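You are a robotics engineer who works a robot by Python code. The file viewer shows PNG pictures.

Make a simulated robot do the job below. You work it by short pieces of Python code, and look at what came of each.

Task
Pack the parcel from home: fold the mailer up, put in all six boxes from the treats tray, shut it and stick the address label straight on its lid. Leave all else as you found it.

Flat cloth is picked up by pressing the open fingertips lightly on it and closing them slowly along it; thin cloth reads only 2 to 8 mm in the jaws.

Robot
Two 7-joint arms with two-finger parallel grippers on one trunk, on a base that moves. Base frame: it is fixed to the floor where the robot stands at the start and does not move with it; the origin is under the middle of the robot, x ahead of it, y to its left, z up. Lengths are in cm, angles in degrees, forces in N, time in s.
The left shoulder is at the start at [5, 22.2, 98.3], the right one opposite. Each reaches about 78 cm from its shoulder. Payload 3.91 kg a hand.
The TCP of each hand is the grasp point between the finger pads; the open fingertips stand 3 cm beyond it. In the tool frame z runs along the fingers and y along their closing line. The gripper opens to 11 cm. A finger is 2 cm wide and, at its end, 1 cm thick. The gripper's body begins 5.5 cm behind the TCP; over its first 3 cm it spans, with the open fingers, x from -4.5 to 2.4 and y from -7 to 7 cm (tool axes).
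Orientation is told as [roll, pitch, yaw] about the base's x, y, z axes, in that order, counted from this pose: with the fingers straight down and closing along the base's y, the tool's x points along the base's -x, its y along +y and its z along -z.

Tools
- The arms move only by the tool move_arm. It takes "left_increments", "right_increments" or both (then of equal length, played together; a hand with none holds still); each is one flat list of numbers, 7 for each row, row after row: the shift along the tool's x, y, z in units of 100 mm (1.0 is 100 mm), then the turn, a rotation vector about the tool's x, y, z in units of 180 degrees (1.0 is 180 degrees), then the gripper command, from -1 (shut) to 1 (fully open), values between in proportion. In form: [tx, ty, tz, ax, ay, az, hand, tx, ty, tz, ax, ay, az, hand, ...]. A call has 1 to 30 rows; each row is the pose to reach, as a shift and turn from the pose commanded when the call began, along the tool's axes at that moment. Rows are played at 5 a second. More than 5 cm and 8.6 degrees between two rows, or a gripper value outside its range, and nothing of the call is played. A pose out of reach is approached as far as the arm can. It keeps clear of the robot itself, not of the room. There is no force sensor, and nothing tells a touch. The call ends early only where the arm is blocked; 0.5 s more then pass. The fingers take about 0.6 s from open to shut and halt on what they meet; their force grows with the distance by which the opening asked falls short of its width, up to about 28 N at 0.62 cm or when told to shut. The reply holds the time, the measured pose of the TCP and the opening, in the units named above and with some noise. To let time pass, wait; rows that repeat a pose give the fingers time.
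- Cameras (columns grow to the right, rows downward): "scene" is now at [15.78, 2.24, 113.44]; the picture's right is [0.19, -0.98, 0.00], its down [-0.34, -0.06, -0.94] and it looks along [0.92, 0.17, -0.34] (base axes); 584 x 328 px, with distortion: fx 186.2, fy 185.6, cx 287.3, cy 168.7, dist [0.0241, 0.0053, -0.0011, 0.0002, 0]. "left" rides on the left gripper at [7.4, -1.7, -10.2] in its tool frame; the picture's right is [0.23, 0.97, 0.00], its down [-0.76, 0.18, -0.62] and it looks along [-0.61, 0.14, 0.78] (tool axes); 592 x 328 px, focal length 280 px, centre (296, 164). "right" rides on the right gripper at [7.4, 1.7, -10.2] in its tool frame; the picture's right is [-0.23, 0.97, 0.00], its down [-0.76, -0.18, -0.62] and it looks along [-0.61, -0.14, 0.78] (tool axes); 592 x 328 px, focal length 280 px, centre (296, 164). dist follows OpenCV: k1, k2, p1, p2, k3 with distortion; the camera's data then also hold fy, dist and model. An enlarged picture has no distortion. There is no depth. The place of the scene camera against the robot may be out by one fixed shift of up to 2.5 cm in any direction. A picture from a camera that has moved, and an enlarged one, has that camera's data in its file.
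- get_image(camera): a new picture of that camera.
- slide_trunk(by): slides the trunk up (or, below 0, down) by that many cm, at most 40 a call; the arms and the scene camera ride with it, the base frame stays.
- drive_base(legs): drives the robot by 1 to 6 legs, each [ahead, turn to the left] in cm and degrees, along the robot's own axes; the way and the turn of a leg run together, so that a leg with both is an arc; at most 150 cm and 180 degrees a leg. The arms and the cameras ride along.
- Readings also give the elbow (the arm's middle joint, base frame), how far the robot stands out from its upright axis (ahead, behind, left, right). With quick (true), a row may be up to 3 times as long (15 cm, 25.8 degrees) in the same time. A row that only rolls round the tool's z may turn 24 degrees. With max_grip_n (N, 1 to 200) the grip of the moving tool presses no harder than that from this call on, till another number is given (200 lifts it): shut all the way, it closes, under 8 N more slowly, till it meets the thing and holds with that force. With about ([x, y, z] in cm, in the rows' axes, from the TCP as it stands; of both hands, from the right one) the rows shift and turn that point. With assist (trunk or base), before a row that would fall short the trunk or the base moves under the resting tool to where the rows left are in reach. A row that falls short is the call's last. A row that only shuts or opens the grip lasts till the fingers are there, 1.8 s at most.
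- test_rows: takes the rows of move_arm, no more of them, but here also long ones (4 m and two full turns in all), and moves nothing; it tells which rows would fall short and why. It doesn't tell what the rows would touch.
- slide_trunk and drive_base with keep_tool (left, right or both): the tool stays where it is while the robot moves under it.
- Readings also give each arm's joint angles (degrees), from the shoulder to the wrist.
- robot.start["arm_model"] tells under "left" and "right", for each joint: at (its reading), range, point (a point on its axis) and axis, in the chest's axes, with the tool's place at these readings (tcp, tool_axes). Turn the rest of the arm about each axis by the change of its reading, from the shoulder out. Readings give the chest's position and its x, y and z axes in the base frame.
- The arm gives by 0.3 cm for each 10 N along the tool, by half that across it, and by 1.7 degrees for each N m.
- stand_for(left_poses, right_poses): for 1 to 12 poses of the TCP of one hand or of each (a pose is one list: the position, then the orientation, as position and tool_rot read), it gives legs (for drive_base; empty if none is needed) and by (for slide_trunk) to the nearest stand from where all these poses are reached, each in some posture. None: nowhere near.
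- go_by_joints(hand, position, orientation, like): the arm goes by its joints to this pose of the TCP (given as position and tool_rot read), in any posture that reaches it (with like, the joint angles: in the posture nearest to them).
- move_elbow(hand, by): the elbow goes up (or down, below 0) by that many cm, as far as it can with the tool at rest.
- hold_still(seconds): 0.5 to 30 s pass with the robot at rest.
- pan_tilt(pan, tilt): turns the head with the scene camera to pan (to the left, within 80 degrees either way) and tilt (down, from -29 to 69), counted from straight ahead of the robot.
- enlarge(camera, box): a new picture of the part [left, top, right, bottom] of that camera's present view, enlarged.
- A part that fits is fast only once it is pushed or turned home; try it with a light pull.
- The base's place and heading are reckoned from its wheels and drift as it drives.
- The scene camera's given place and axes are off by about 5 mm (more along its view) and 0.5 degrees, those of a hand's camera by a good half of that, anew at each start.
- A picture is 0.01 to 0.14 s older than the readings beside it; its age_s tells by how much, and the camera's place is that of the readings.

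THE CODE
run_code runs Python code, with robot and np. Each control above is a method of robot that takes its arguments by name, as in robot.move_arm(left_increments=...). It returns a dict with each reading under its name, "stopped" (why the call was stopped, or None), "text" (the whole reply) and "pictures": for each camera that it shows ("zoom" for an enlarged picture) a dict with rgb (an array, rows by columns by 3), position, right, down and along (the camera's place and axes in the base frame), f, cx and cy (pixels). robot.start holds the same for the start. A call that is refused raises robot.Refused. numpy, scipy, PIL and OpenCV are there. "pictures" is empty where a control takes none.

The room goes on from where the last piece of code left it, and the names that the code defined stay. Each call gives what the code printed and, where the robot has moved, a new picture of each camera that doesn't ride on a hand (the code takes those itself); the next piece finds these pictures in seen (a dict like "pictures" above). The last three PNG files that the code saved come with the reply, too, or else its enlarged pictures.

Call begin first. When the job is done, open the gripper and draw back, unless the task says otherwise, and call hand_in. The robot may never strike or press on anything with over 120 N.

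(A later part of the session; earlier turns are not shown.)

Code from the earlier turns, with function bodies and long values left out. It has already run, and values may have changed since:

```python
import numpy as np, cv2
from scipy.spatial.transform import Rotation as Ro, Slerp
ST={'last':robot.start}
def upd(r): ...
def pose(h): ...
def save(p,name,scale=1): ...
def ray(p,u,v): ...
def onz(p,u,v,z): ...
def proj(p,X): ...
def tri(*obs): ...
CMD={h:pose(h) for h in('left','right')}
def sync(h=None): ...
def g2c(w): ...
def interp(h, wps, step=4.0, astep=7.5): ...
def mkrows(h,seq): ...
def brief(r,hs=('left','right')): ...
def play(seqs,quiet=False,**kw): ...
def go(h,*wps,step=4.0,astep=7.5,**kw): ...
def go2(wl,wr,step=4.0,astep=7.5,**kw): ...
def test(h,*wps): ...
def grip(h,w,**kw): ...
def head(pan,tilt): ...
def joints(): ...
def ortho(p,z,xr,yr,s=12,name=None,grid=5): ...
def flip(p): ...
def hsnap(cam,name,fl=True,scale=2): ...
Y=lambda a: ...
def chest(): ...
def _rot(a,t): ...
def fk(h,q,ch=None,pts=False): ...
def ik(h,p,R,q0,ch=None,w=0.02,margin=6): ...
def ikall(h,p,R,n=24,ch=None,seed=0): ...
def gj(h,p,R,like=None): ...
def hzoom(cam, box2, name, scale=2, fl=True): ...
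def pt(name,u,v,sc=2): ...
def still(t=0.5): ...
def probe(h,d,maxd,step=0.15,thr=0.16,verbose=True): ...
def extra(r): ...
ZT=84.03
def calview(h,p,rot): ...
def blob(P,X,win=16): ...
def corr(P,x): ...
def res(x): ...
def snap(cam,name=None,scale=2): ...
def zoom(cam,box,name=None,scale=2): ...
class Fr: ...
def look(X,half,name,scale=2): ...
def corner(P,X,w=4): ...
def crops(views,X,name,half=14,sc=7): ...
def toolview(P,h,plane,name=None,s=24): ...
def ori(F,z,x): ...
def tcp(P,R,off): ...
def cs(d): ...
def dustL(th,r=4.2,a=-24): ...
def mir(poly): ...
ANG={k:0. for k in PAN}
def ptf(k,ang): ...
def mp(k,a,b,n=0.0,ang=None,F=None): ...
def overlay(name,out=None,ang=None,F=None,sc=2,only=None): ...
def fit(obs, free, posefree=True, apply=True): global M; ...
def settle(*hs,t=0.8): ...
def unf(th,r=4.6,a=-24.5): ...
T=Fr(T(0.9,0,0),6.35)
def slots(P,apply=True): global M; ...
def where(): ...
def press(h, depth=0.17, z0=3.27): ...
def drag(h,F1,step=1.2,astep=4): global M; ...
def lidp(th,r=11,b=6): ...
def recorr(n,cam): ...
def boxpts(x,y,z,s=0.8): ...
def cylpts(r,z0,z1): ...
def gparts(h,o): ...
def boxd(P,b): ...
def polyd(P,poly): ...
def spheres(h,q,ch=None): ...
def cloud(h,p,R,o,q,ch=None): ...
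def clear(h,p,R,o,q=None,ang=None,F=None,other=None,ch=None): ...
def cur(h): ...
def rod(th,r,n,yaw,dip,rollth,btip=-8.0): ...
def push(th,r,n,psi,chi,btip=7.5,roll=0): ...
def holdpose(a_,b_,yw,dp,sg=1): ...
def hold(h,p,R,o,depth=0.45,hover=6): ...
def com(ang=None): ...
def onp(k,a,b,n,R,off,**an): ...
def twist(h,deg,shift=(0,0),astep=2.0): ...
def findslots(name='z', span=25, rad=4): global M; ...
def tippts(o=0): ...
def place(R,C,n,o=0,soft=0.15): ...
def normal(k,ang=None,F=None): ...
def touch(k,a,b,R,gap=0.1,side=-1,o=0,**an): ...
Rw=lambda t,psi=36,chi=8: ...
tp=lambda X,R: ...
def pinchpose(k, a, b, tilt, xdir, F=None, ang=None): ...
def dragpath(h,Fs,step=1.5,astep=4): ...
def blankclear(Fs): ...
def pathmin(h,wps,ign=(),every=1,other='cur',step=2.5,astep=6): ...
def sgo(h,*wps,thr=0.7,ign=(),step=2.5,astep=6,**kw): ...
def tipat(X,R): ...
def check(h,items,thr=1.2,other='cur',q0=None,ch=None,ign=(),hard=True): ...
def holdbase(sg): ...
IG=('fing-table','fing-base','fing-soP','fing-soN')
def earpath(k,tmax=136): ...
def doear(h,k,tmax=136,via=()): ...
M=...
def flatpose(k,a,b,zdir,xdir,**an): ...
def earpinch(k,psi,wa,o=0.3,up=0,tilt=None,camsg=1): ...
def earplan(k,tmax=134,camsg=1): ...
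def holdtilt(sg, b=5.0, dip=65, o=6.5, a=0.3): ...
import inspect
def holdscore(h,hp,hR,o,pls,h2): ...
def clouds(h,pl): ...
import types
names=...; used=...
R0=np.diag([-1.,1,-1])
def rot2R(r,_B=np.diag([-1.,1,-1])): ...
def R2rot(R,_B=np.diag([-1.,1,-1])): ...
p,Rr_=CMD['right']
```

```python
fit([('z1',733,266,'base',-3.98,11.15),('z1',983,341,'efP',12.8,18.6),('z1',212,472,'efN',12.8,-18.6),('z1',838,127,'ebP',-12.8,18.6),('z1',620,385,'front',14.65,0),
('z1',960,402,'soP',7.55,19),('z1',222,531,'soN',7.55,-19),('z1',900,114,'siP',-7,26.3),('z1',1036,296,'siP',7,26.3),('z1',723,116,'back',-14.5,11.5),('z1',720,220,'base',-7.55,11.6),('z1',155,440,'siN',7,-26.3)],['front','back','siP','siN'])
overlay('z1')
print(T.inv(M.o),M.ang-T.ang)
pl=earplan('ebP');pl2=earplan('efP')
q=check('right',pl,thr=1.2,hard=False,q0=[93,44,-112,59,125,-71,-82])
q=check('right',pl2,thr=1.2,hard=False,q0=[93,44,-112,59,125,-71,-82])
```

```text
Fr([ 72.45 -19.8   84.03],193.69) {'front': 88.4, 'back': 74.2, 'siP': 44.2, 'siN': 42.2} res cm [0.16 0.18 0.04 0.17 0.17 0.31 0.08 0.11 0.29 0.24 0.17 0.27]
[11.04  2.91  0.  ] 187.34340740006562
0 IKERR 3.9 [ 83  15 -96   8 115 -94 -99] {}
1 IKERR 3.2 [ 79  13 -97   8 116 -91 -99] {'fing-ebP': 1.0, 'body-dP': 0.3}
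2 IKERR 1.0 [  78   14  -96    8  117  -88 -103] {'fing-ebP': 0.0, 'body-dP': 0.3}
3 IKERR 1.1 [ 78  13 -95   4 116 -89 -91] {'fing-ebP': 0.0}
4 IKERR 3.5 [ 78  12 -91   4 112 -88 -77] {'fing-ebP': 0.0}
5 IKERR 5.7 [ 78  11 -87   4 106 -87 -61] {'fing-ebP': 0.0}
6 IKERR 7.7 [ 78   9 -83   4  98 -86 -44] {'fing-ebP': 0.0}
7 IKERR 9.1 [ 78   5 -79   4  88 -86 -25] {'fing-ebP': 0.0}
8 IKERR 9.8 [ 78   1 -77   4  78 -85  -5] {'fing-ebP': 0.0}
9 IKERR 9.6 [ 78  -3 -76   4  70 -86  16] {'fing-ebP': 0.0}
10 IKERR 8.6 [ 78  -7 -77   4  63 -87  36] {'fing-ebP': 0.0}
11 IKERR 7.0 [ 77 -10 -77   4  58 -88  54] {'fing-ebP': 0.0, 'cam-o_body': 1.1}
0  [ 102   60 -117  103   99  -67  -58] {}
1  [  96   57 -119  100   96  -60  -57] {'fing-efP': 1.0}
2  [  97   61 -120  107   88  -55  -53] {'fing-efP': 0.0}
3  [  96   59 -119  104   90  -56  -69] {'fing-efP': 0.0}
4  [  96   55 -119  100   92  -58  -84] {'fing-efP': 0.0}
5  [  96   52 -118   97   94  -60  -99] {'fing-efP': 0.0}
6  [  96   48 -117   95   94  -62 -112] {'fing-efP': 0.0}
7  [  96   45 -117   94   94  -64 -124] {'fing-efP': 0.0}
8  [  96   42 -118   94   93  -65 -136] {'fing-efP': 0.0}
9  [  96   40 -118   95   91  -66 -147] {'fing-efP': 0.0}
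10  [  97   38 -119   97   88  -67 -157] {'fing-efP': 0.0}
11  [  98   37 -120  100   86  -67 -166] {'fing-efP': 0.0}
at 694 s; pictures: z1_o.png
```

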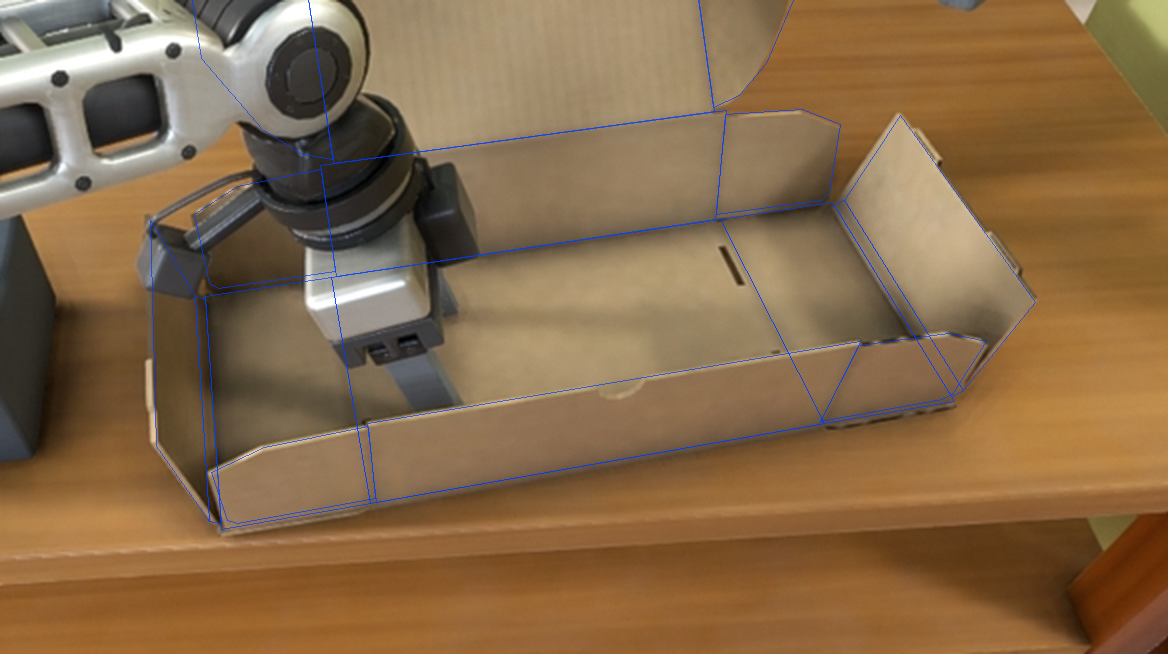

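```python
def lag(h): return pose(h)[0]-CMD[h][0]
def aerr(h): return np.degrees(Ro.from_matrix(pose(h)[1]@CMD[h][1].T).magnitude())
def gok(h,*wps,tol=1.0,**kw):
    ok=go(h,*wps,quiet=True,**kw)
    e=lag(h);print('  ',h,'M',M.inv(pose(h)[0]).round(2),'lag',(M.R.T@e).round(2),'aerr',round(aerr(h),1),'o',ST['last'][h+'_opening'])
    if not ok or np.linalg.norm(e)>tol or aerr(h)>4: raise RuntimeError('off track')
pl=earplan('efP')
hv,hR_=pl[0][0],pl[0][1]
sgo('right',(hv+np.array([0,0,8]),hR_,g2c(2.2)),(hv,hR_),ign=IG)
settle('right')
look(M(4,12,5),20,'z1');overlay('z1')
hsnap('right','hr',fl=False);overlay('hr')
```

```text
path right 29 {} ik 0.0 [ 102   60 -117  103   99  -67  -58]
r [68.66, -38.49, 95.35] [-1.7, -8.0, 103.7] o=2.21 t=700.3 err [[-0.2, -0.21, -0.03]]
at 701 s; pictures: scene, z1_o.png, hr.png, hr_o.png
```

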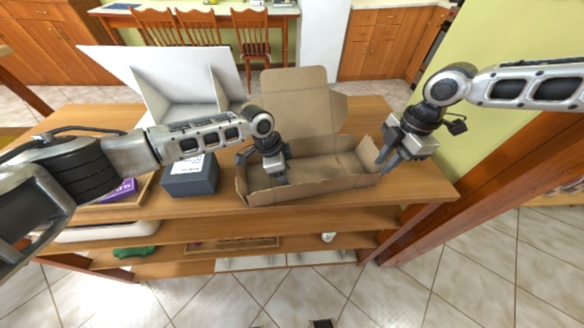

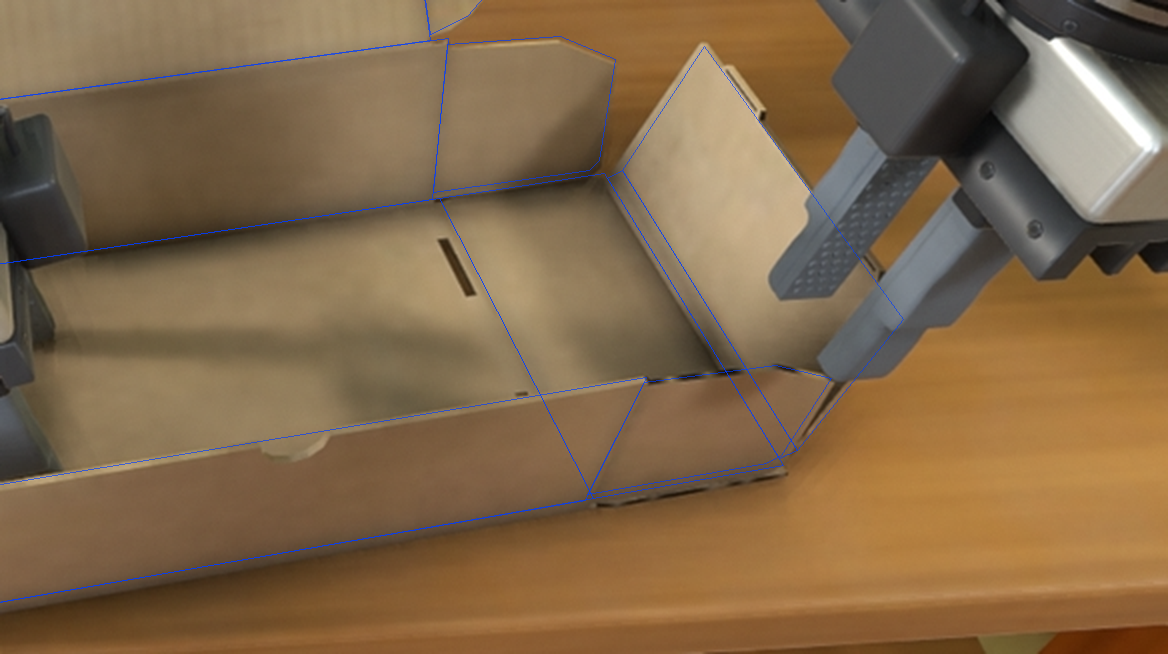

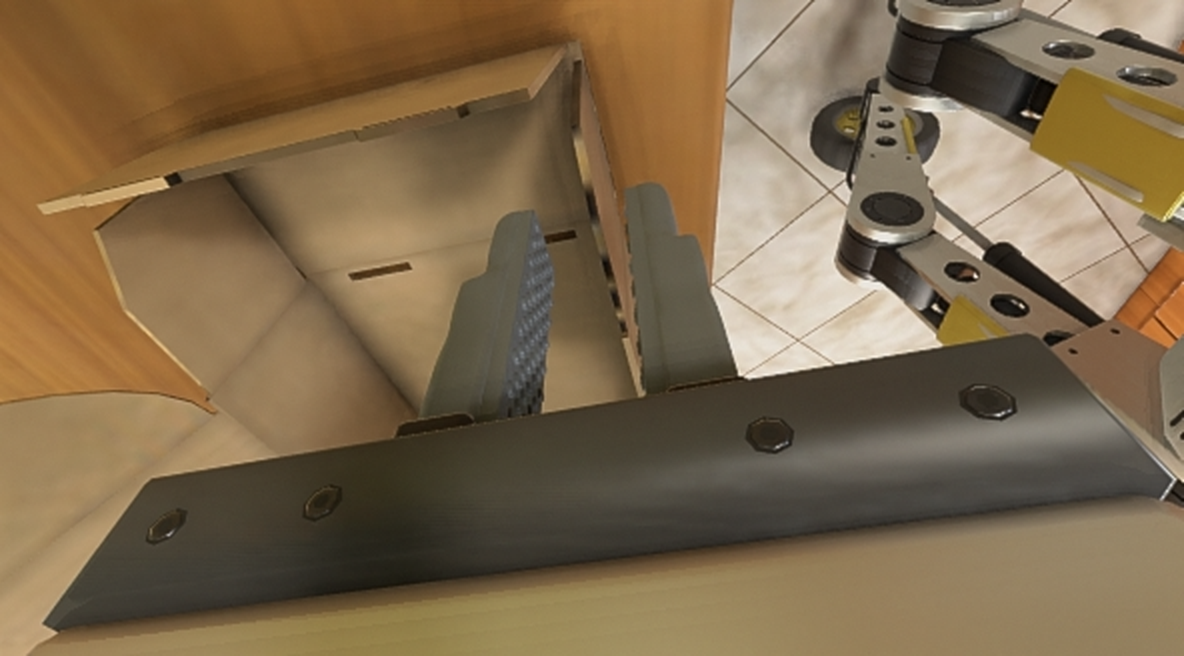

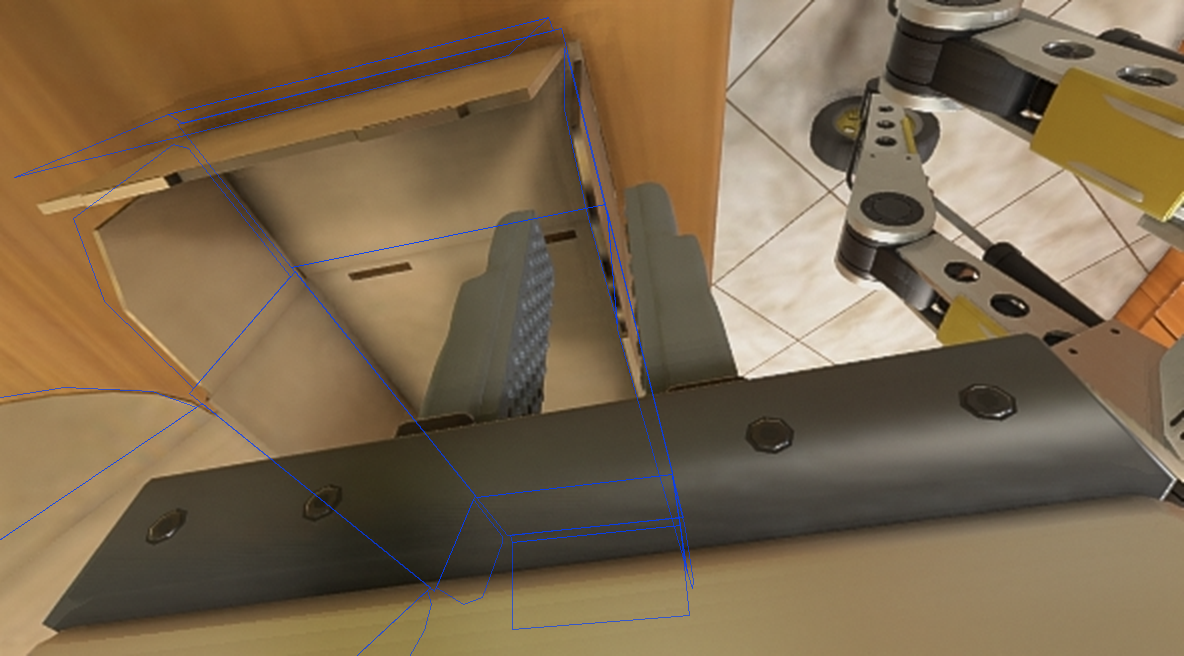

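```python
obs=[('hr',381,270,'base',-3.98,11.15,0.12),('hr',96,230,'ebP',-12.8,18.6),('hr',126,312,'ebP',-14.1,16.1),('hr',41,208,'siP',-7,26.3),('hr',530,95,'siP',7,26.3),('hr',570,48,'soP',7.55,19),('hr',577,128,'efP',12.8,18.6),('hr',305,275,'base',-7.55,11.6,0.12),('hr',212,398,'back',-14.5,11.5),
('z1',457,267,'base',-3.98,11.15,0.12),('z1',613,63,'ebP',-12.8,18.6),('z1',558,38,'ebP',-14.1,16.1),('z1',703,44,'siP',-7,26.3),('z1',777,366,'efP',14.1,16.1),('z1',646,380,'front',14.55,11.5),('z1',293,440,'front',14.65,0),('z1',445,42,'back',-14.5,11.5)]
for ob in obs[:9]:
    for ob2 in obs[9:]:
        if ob[3:6]==ob2[3:6]:
            X=tri([pt(*ob[:3]),pt(*ob2[:3])]); print(ob[3:6],X, M.inv(X[0] if isinstance(X,tuple) else X).round(2), M.inv(mp(*ob[3:6])).round(2))
fit(obs,['front','back','siP','soP','efP','ebP'],apply=False)
```

```text
Traceback (most recent call last):
  File "code117", line 6, in <module>
    X=tri([pt(*ob[:3]),pt(*ob2[:3])]); print(ob[3:6],X, M.inv(X[0] if isinstance(X,tuple) else X).round(2), M.inv(mp(*ob[3:6])).round(2))
  File "code2", line 46, in tri
    for p,u,v in obs:
        ^^^^^
ValueError: not enough values to unpack (expected 3, got 2)
at 701 s; pictures: none, as the robot has not moved
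```

```python
for ob in obs[:9]:
    for ob2 in obs[9:]:
        if ob[3:6]==ob2[3:6]:
            X=tri(pt(*ob[:3]),pt(*ob2[:3])); print(ob[3:6],X, M.inv(X[0] if isinstance(X,tuple) else X).round(2), M.inv(mp(*ob[3:6])).round(2))
fit(obs,['front','back','siP','soP','efP','ebP'],apply=False)
fit(obs[:9],['front','back','siP','soP'],apply=False)
fit(obs[9:],['front','back','siP'],apply=False)
print(M)
```

```text
('base', -3.98, 11.15) (array([ 78.33, -29.58,  84.53]), [0.07, 0.07]) [-3.39 10.9   0.5 ] [-3.98 11.15  0.13]
('ebP', -12.8, 18.6) (array([ 84.83, -35.47,  89.5 ]), [0.07, 0.07]) [-8.32 18.16  5.47] [-8.85 18.6   5.22]
('ebP', -14.1, 16.1) (array([ 84.61, -32.98,  90.81]), [0.1, 0.1]) [-8.69 15.68  6.78] [-9.25 16.1   6.46]
('siP', -7, 26.3) (array([ 83.37, -37.91,  91.78]), [0.03, 0.03]) [-6.32 20.18  7.75] [-7.   20.84  7.02]
('back', -14.5, 11.5) (array([ 83.69, -28.48,  91.16]), [0.16, 0.16]) [-8.87 11.1   7.13] [-9.44 11.5   6.82]
Fr([ 71.92 -19.6   84.03],194.03) {'front': 90.7, 'back': 74.6, 'siP': 42.6, 'soP': 4.2, 'efP': -0.5, 'ebP': 1.3} res cm [0.12 0.16 0.18 0.19 0.1  0.28 0.32 0.05 0.2  0.22 0.19 0.28 0.25 0.26
 0.24 0.18 0.33]
Fr([ 72.04 -19.36  84.03],193.66) {'front': 89.6, 'back': 75.6, 'siP': 43.5, 'soP': 2.9} res cm [0.18 0.03 0.07 0.03 0.02 0.15 0.09 0.18 0.06]
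Fr([ 72.23 -19.79  84.03],194.07) {'front': 89.2, 'back': 73.4, 'siP': 44.3} res cm [0.11 0.08 0.03 0.15 0.04 0.02 0.08 0.06]
Fr([ 72.45 -19.8   84.03],193.69)
at 701 s; pictures: none, as the robot has not moved
```

```python
M=Fr([72.02,-19.45,ZT],193.8);ANG.update(front=89.6,back=75,siP=43.5,soP=2)
pl=earplan('efP')
gok('right',(pl[0][0],pl[0][1]),(pl[1][0],pl[1][1]),step=2);settle('right')
gok('right',(pl[1][0],pl[1][1],-1),max_grip_n=12)
still(0.6);print(ST['last']['right_opening'])
assert ST['last']['right_opening']>0.1
gok('right',(pl[2][0],pl[2][1],None,3))
gok('right',*[(x[0],x[1]) for x in pl[3:6]],step=1,astep=5)
still()
print(lag('right'),lag('left'),ST['last']['right_opening'])
look(M(4,12,5),20,'z1');overlay('z1',ang={**ANG,**pl[5][3]})
hsnap('right','hr',fl=False);overlay('hr',ang={**ANG,**pl[5][3]})
```

```text
right M [ 7.64 16.49  6.54] lag [0.05 0.08 0.14] aerr 0.5 o 2.21
   right M [ 7.5  16.48  6.29] lag [-0.1   0.06 -0.11] aerr 0.6 o 0.24
0.25
   right M [ 8.37 16.51  6.12] lag [-0.05  0.09 -0.22] aerr 0.5 o 0.24
   right M [ 5.09 15.1   6.9 ] lag [-0.03  0.1   0.04] aerr 0.2 o 0.24
[ 0.07 -0.09  0.02] [0.29 0.32 0.53] 0.24
at 708 s; pictures: scene, z1_o.png, hr.png, hr_o.png
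```

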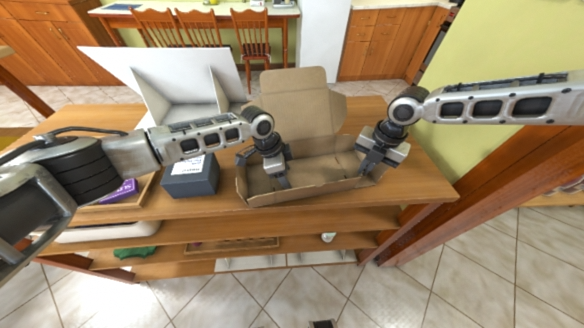

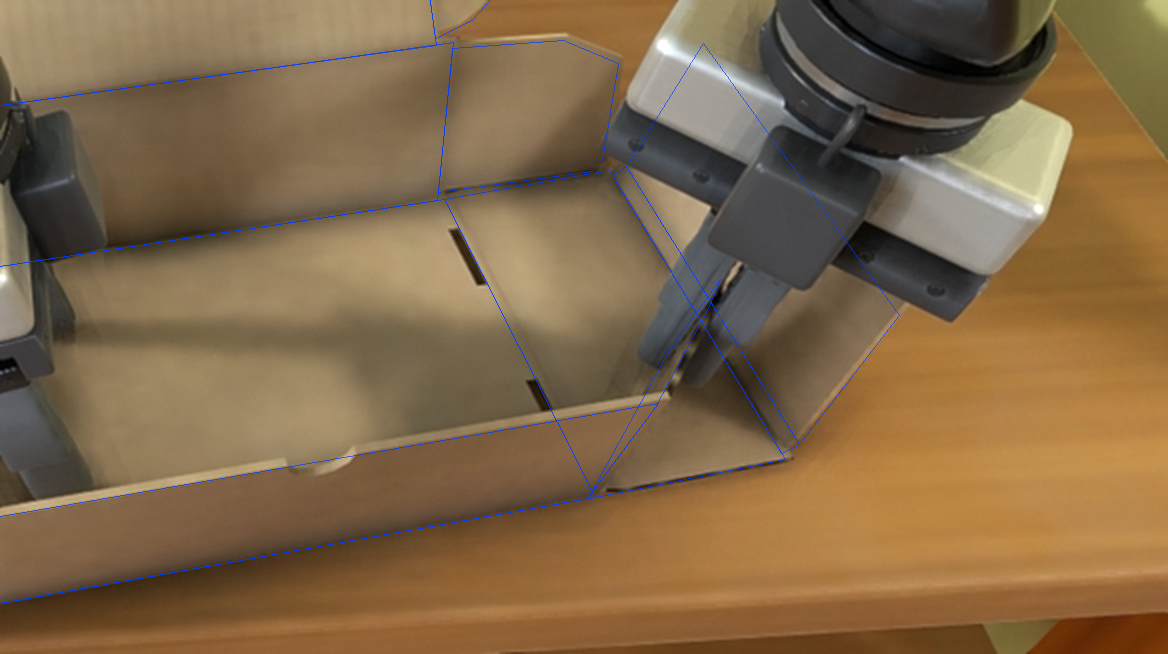

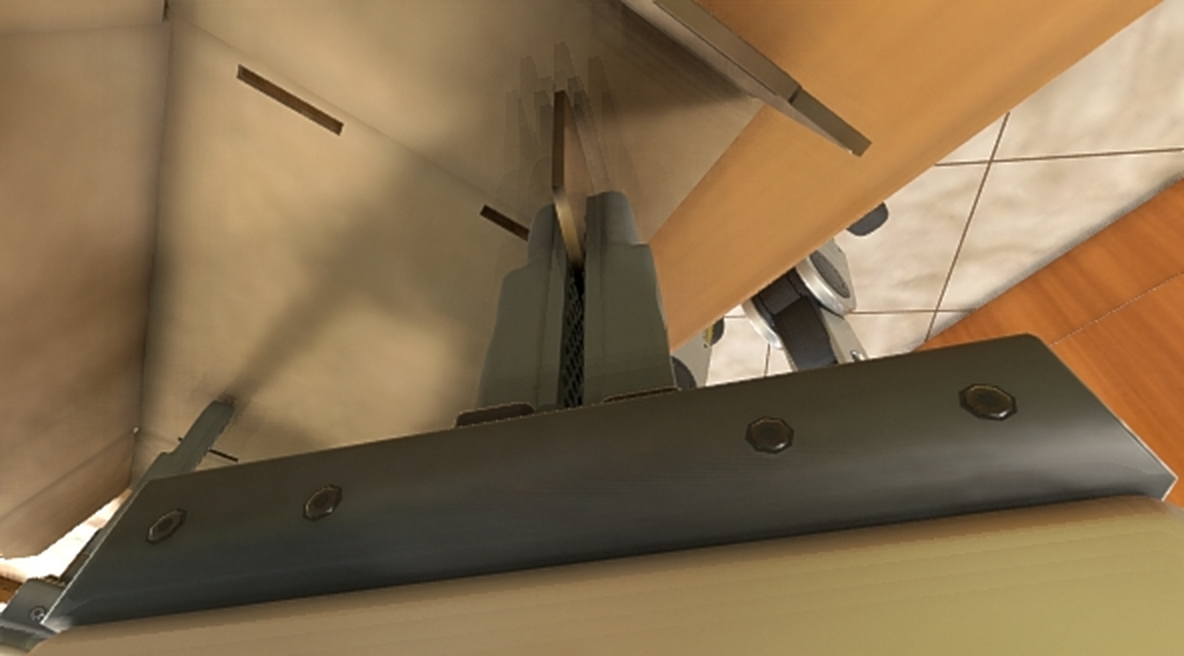

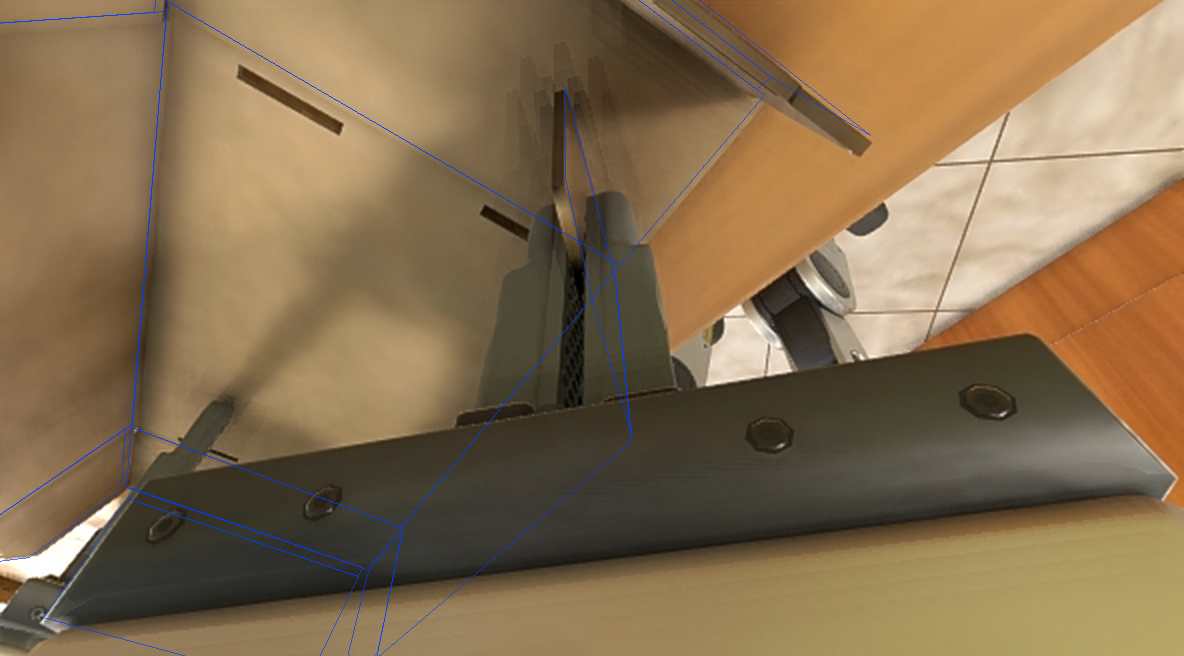

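```python
def earmove(h,k,psis,was,camsg=1,tol=1.0):
    w=[earpinch(k,t,wa,camsg=camsg)[:2] for t,wa in zip(psis,np.broadcast_to(was,len(psis)))]
    gok(h,*w,step=1,astep=5,tol=tol)
check('right',[earpinch('efP',t,82) for t in (60,90,110,132)],thr=1.5)
earmove('right','efP',[60,75,90,100],82)
earmove('right','efP',[110,120,132],82);still()
hsnap('right','hr2',fl=False);overlay('hr2',ang={**ANG,'efP':132,'front':82})
earmove('right','efP',[120,110,100,90],[82,84,86,88]);still()
gok('right',(None,None,g2c(2.0)));still()
ANG['efP']=90
look(M(4,12,5),20,'z1');overlay('z1')
hsnap('right','hr',fl=False);overlay('hr')
```

```text
0  [  95   47 -117   94   95  -64 -112] {'fing-efP': 0.0}
1  [  95   41 -117   93   93  -67 -136] {'fing-efP': 0.0}
2  [  96   38 -118   95   91  -68 -151] {'fing-efP': 0.0}
3  [  97   36 -119   99   87  -68 -166] {'fing-efP': 0.0}
   right M [ 3.54 10.81  6.82] lag [-0.09  0.16 -0.19] aerr 0.4 o 0.24
   right M [4.86 8.26 6.78] lag [ 0.06  0.05 -0.07] aerr 0.2 o 0.3
   right M [ 2.66 11.56  6.52] lag [-0.19  0.06 -0.05] aerr 0.6 o 0.26
   right M [ 2.6  11.37  6.41] lag [-0.26 -0.13 -0.16] aerr 0.2 o 1.97
at 718 s; pictures: scene, z1_o.png, hr.png, hr_o.png
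```

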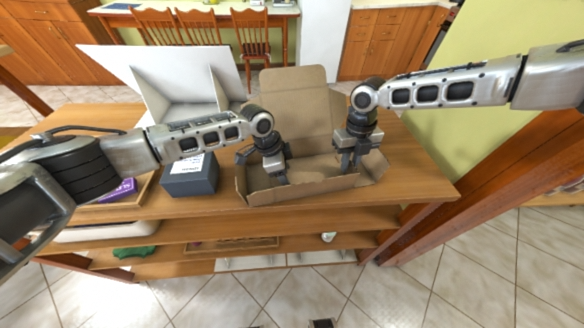

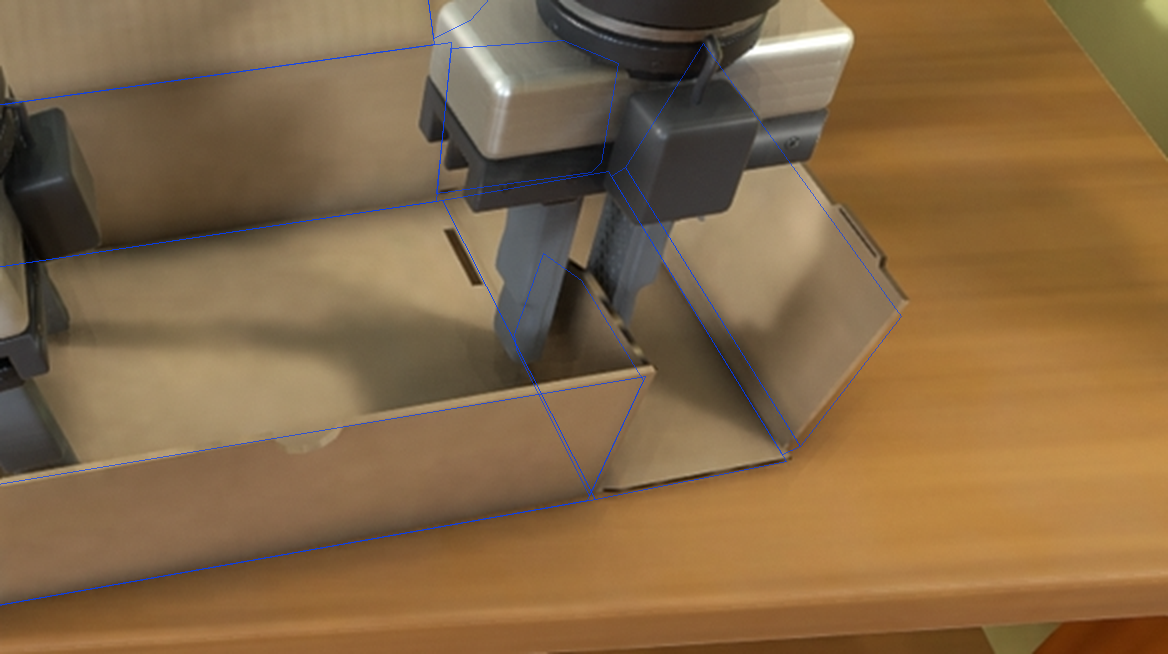

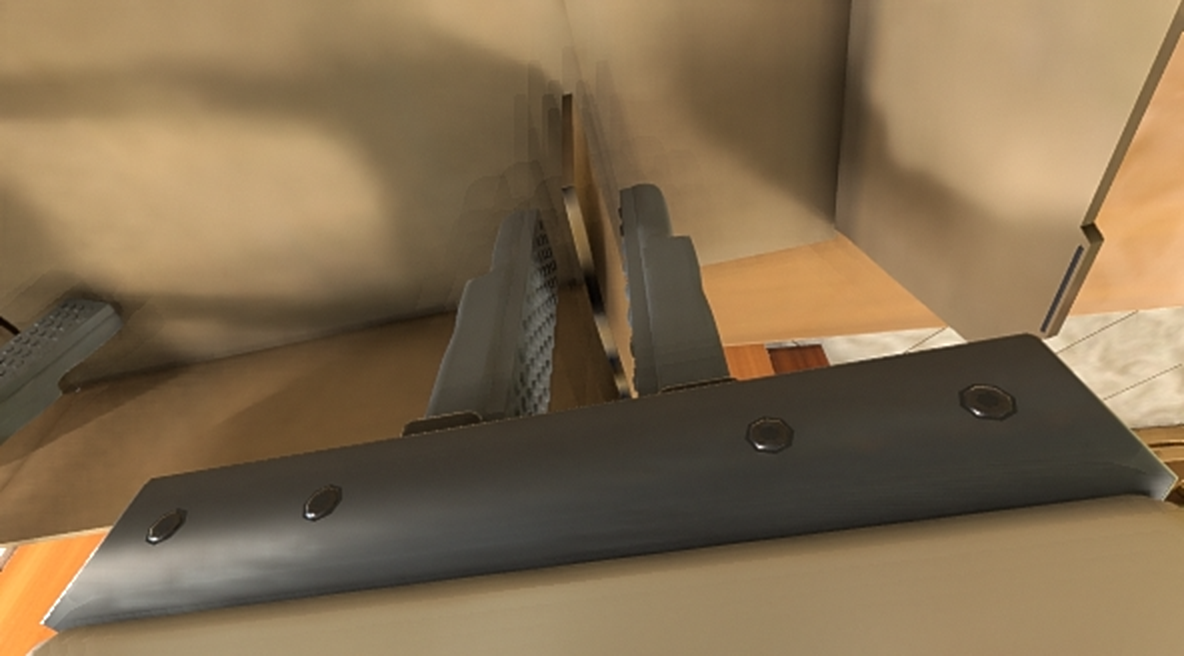

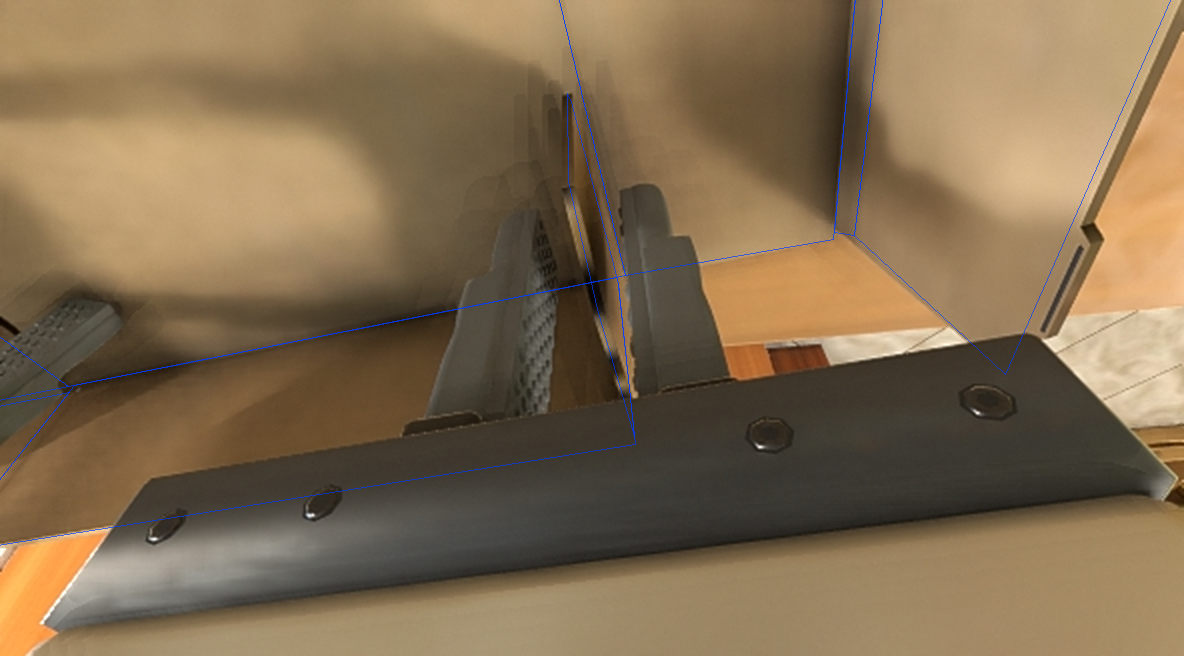

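```python
p,Rr_=CMD['right']
gok('right',(p-Rr_[:,2]*6,Rr_),step=2)
gok('right',(p-Rr_[:,2]*6+np.array([0,0,7])+M.R@np.array([2,3,0]),Rr_))
p,Rl_=CMD['left']
gok('left',(p+np.array([0,0,3]),Rl_),step=1.5)
gok('left',(p+np.array([0,0,17])+M.R@np.array([4,-4,0]),Rl_))
settle('left','right')
look(M(0,0,3),30,'z1');overlay('z1')
```

```text
right M [ 2.22 11.32 12.5 ] lag [-0.   -0.18 -0.04] aerr 0.2 o 1.97
   right M [ 4.01 14.56 19.44] lag [-0.22  0.06 -0.1 ] aerr 0.3 o 1.97
   left M [-0.06 -7.15  6.14] lag [-0.32 -0.26  0.22] aerr 0.0 o 6.45
   left M [  3.93 -11.01  19.84] lag [-0.34 -0.12 -0.08] aerr 0.1 o 6.45
at 723 s; pictures: scene, z1.png, z1_o.png
```

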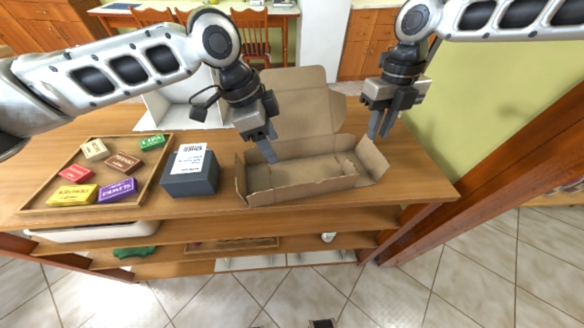

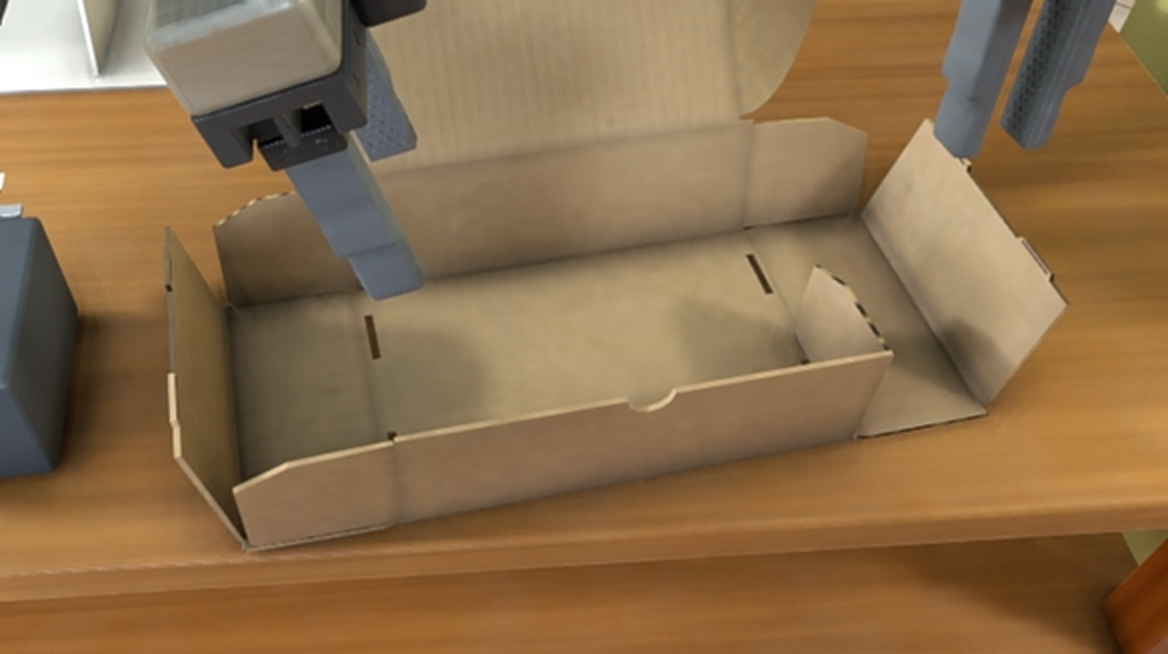

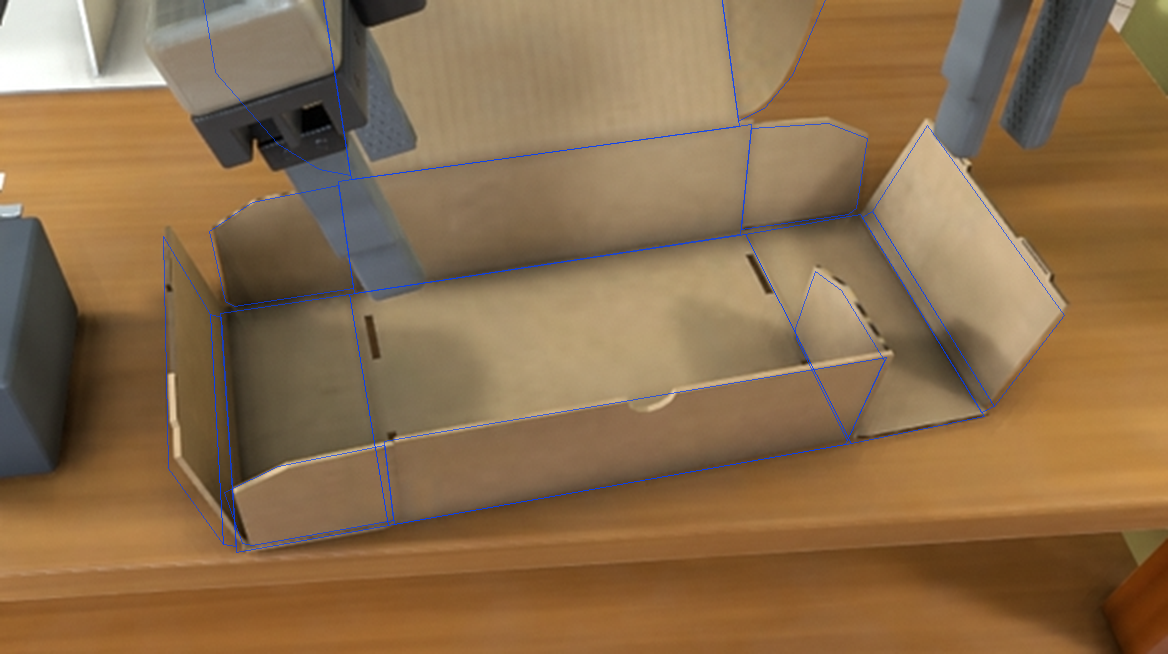

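```python
M=Fr([72.15,-19.65,ZT],193.7);ANG.update(front=89.6,back=75,siP=43.5,soP=1,siN=42,soN=1)
def earplan2(k,tmax=132,camsg=1,wa=None):
    wall='front' if k[1]=='f' else 'back';w0=ANG[wall];s0=ANG[k]; wa=wa or (82 if wall=='front' else 80)
    return [earpinch(k,s0,w0,2.2,5,camsg=camsg),earpinch(k,s0,w0,2.2,camsg=camsg),earpinch(k,s0,wa,camsg=camsg)]+[earpinch(k,t,wa,camsg=camsg) for t in np.linspace(s0,tmax,10)[1:]]
pb=earplan2('ebN');pf=earplan2('efN')
check('left',pb,thr=2,other=None,hard=False)
check('left',pf,thr=2,other=None,hard=False)
cls=clouds('left',pb)[-4:]+clouds('left',pf)[-4:]
for b in (5,6,7):
  for dip in (65,72,80):
   for a in (-1,0.3):
    hp,hR=holdtilt(-1,b=b,dip=dip,a=a);print(b,dip,a,holdscore('right',hp,hR,6.5,cls,'left'))
```

```text
0  [ 77  14 -74  39  99 -89 -58] {'fing-dN': 1.9, 'fing-siN': 1.6, 'body-dN': 2.0}
1  [ 72  12 -76  38  98 -84 -58] {'fing-ebN': 1.0, 'fing-dN': 1.9, 'fing-siN': 1.6, 'body-dN': 0.3}
2  [ 71  18 -76  51  95 -79 -53] {'fing-ebN': 0.0, 'fing-siN': 1.6, 'body-dN': 0.3}
3  [ 70  23 -77  65  90 -74 -30] {'fing-ebN': 0.0, 'fing-siN': 1.7, 'body-dN': 1.2}
4  [ 70  26 -79  75  83 -71  -7] {'fing-ebN': 0.0, 'fing-siN': 1.7}
5  [ 70  26 -80  81  75 -72  16] {'fing-ebN': 0.0}
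6  [ 70  24 -81  84  68 -75  36] {'fing-ebN': 0.0}
7  [ 71  19 -82  84  63 -80  55] {'fing-ebN': 0.0}
8  [ 71  14 -82  80  60 -85  71] {'fing-ebN': 0.0}
9  [ 72   7 -82  73  59 -90  84] {'fing-ebN': 0.0}
10  [ 72   0 -82  63  58 -94  94] {'fing-ebN': 0.0}
11  [ 73  -9 -81  47  57 -96 102] {'fing-back': 1.9, 'fing-ebN': 0.0}
0  [ 78  33 -87 110  80 -82  -7] {'fing-efN': 2.0}
1  [ 73  31 -90 106  74 -78  -7] {'fing-efN': 1.0}
2  [ 73  32 -92 113  64 -78   0] {'fing-efN': 0.0}
3  [ 75  31 -93 109  68 -76 -18] {'fing-efN': 0.0}
4  [ 76  29 -93 104  72 -76 -36] {'fing-efN': 0.0}
5  [ 78  26 -94 100  76 -77 -53] {'fing-efN': 0.0}
6  [ 79  23 -94  95  78 -78 -69] {'fing-efN': 0.0}
7  [ 80  19 -95  90  80 -79 -84] {'fing-efN': 0.0}
8  [ 81  15 -96  87  81 -81 -99] {'fing-efN': 0.0}
9  [  81   11  -97   84   82  -82 -112] {'fing-efN': 0.0}
10  [  82    8  -98   82   82  -83 -125] {'fing-efN': 0.0}
11  [  83    5 -100   81   82  -84 -138] {'fing-front': 1.6, 'fing-efN': 0.0}
5 65 -1 (np.float64(0.0), 'body-efP', np.float64(1.4), np.float64(0.9))
5 65 0.3 (np.float64(0.0), 'body-front', np.float64(1.4), np.float64(0.6))
5 72 -1 (np.float64(0.0), 'fing-back', np.float64(2.2), np.float64(0.3))
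5 72 0.3 (np.float64(0.0), 'body-front', np.float64(1.5), np.float64(0.2))
5 80 -1 (np.float64(0.0), 'fing-back', np.float64(2.2), np.float64(0.2))
5 80 0.3 (np.float64(0.0), 'body-front', np.float64(1.8), np.float64(0.1))
6 65 -1 (np.float64(0.0), 'body-efP', np.float64(0.5), np.float64(1.5))
6 65 0.3 (np.float64(0.0), 'body-efP', np.float64(0.5), np.float64(1.3))
6 72 -1 (np.float64(0.0), 'body-efP', np.float64(1.6), np.float64(0.6))
6 72 0.3 (np.float64(0.0), 'body-efP', np.float64(1.5), np.float64(0.2))
6 80 -1 (np.float64(0.0), 'fing-back', np.float64(2.2), np.float64(0.1))
6 80 0.3 (np.float64(0.0), 'body-front', np.float64(1.8), np.float64(0.1))
7 65 -1 (np.float64(0.0), 'cam-siP', np.float64(0.0), np.float64(2.3))
7 65 0.3 (np.float64(0.0), 'cam-siP', np.float64(0.0), np.float64(2.2))
7 72 -1 (np.float64(0.0), 'body-efP', np.float64(1.0), np.float64(1.3))
7 72 0.3 (np.float64(0.0), 'body-efP', np.float64(0.9), np.float64(1.1))
7 80 -1 (np.float64(0.0), 'body-efP', np.float64(1.9), np.float64(0.3))
7 80 0.3 (np.float64(0.0), 'body-front', np.float64(1.8), np.float64(0.2))
at 723 s; pictures: none, as the robot has not moved
```

```python
hp,hR=holdtilt(-1,b=7,dip=72,a=-1)
sgo('right',(hp+[0,0,15],hR,g2c(6.5)),(hp+[0,0,6],hR),ign=IG)
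hold('right',hp,hR,6.5,depth=0.4)
hv,hR_=pb[0][:2]
sgo('left',(hv+np.array([0,0,6])+M.R@np.array([3,-1,0]),hR_,g2c(2.2)),(hv,hR_),ign=IG)
settle('left')
look(M(-3,-10,5),22,'z1');overlay('z1')
hsnap('left','hl',fl=False);overlay('hl')
```

```text
path right 20 {} ik 0.0 [  97   36 -118   80  118  -59  -64]
r [74.51, -26.19, 93.27] [0.1, -18.0, 103.8] o=6.51 t=727.3 err [[-0.29, 0.13, -0.13]]
hold right lag [-0.03 -0.17  0.55] height 0.15
  path left 9 {'fing-dN': (1.9, 8), 'fing-siN': (1.6, 8)} ik 0.0 [ 77  14 -77  38 101 -88 -59]
l [77.56, 1.68, 94.37] [-16.0, -21.4, -70.7] o=2.2 t=734.3 err [[-0.07, 0.23, -0.14]]
at 735 s; pictures: scene, z1_o.png, hl.png, hl_o.png
```

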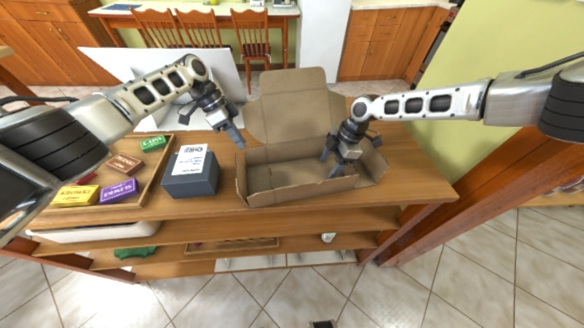

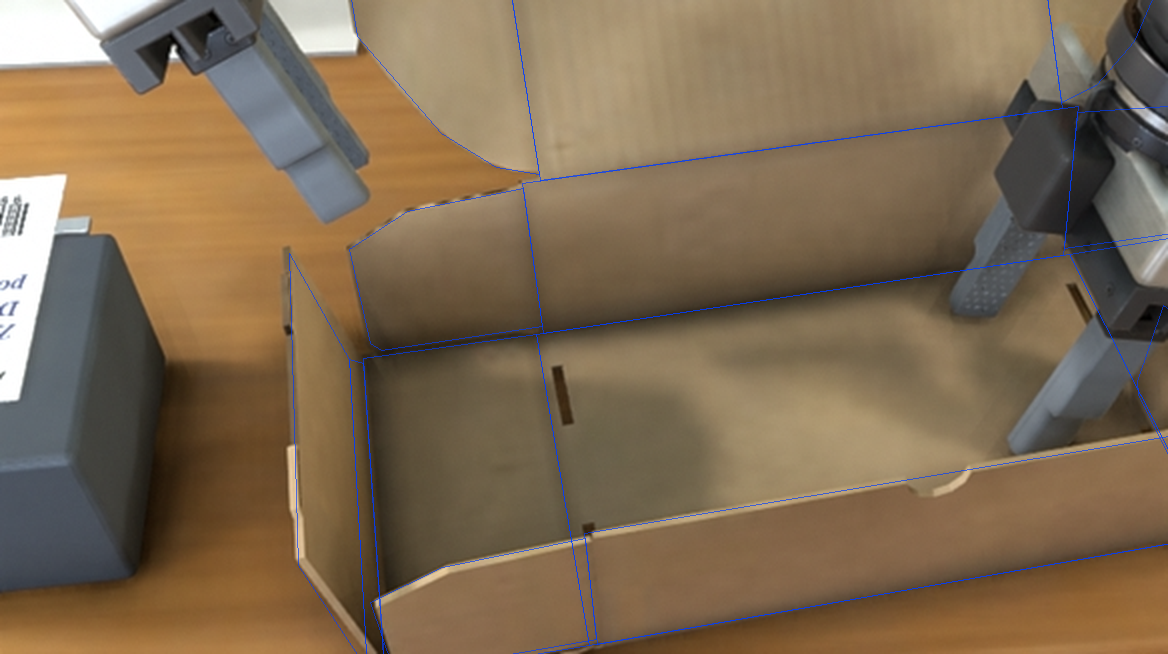

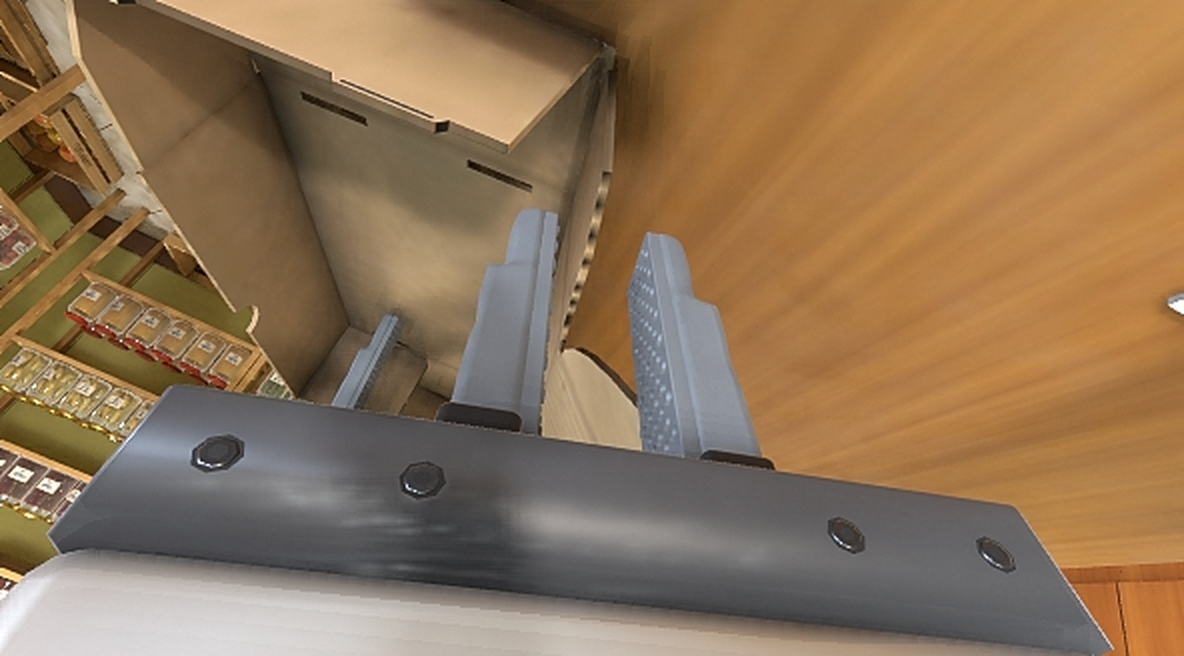

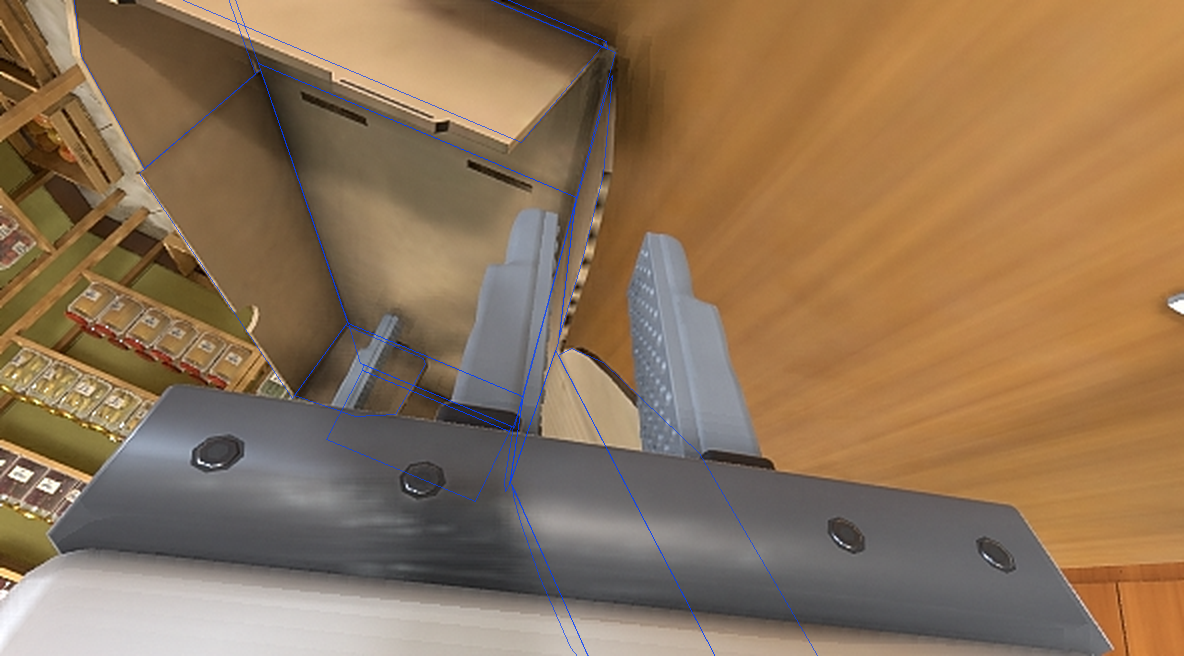

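```python
def foldear(h,k,tmax=132,wa=82,wend=88):
    pl=earplan2(k,tmax,wa=wa)
    check(h,pl[-3:],thr=1.5)
    gok(h,(pl[0][0],pl[0][1]),(pl[1][0],pl[1][1]),step=2);settle(h)
    gok(h,(pl[1][0],pl[1][1],-1),max_grip_n=12);still(0.6)
    assert ST['last'][h+'_opening']>0.1
    gok(h,(pl[2][0],pl[2][1],None,3))
    earmove(h,k,[10,20,30,45],wa)
    earmove(h,k,[60,75,90,100],wa)
    earmove(h,k,[110,120,tmax],wa);still()
    hsnap(h,'h2',fl=False);overlay('h2',ang={**ANG,**pl[-1][3]})
    earmove(h,k,[120,110,100,90],np.linspace(wa,wend,4));still()
    gok(h,(None,None,g2c(2.0)));still()
    ANG[k]=90
foldear('left','ebN',wa=80,wend=77)
hsnap('left','hl',fl=False);overlay('hl')
look(M(-3,-10,5),22,'z1');overlay('z1');overlay('hl');overlay('h2',ang={**ANG,'ebN':132,'back':80})
print(lag('right'))
```

```text
0  [ 66   6 -75  72  51 -94  81] {'fing-ebN': 0.0}
1  [ 67  -1 -75  62  50 -97  91] {'fing-ebN': 0.0}
2  [ 69 -10 -74  46  49 -99 100] {'fing-ebN': 0.0, 'cam-o_body': 1.3}
   left M [ -8.89 -17.15   6.13] lag [0.24 0.17 0.13] aerr 0.4 o 2.2
   left M [ -9.13 -17.26   6.08] lag [-0.    0.06  0.08] aerr 0.4 o 0.22
   left M [ -8.6  -17.41   6.22] lag [ 0.01 -0.09  0.1 ] aerr 0.5 o 0.26
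   left M [ -4.61 -15.66   6.92] lag [-0.06 -0.05  0.09] aerr 0.5 o 0.26
   left M [ -3.   -10.5    7.22] lag [-0.04 -0.01  0.1 ] aerr 0.7 o 0.26
   left M [-4.56 -7.81  7.05] lag [-0.22 -0.21  0.18] aerr 0.5 o 0.26
   left M [ -3.41 -11.41   7.45] lag [-0.17  0.09  0.08] aerr 0.5 o 0.26
   left M [ -3.31 -11.24   7.51] lag [-0.06  0.26  0.14] aerr 0.4 o 1.97
[ 0.16 -0.03  0.47]
at 752 s; pictures: scene, z1_o.png, hl_o.png, h2_o.png
```

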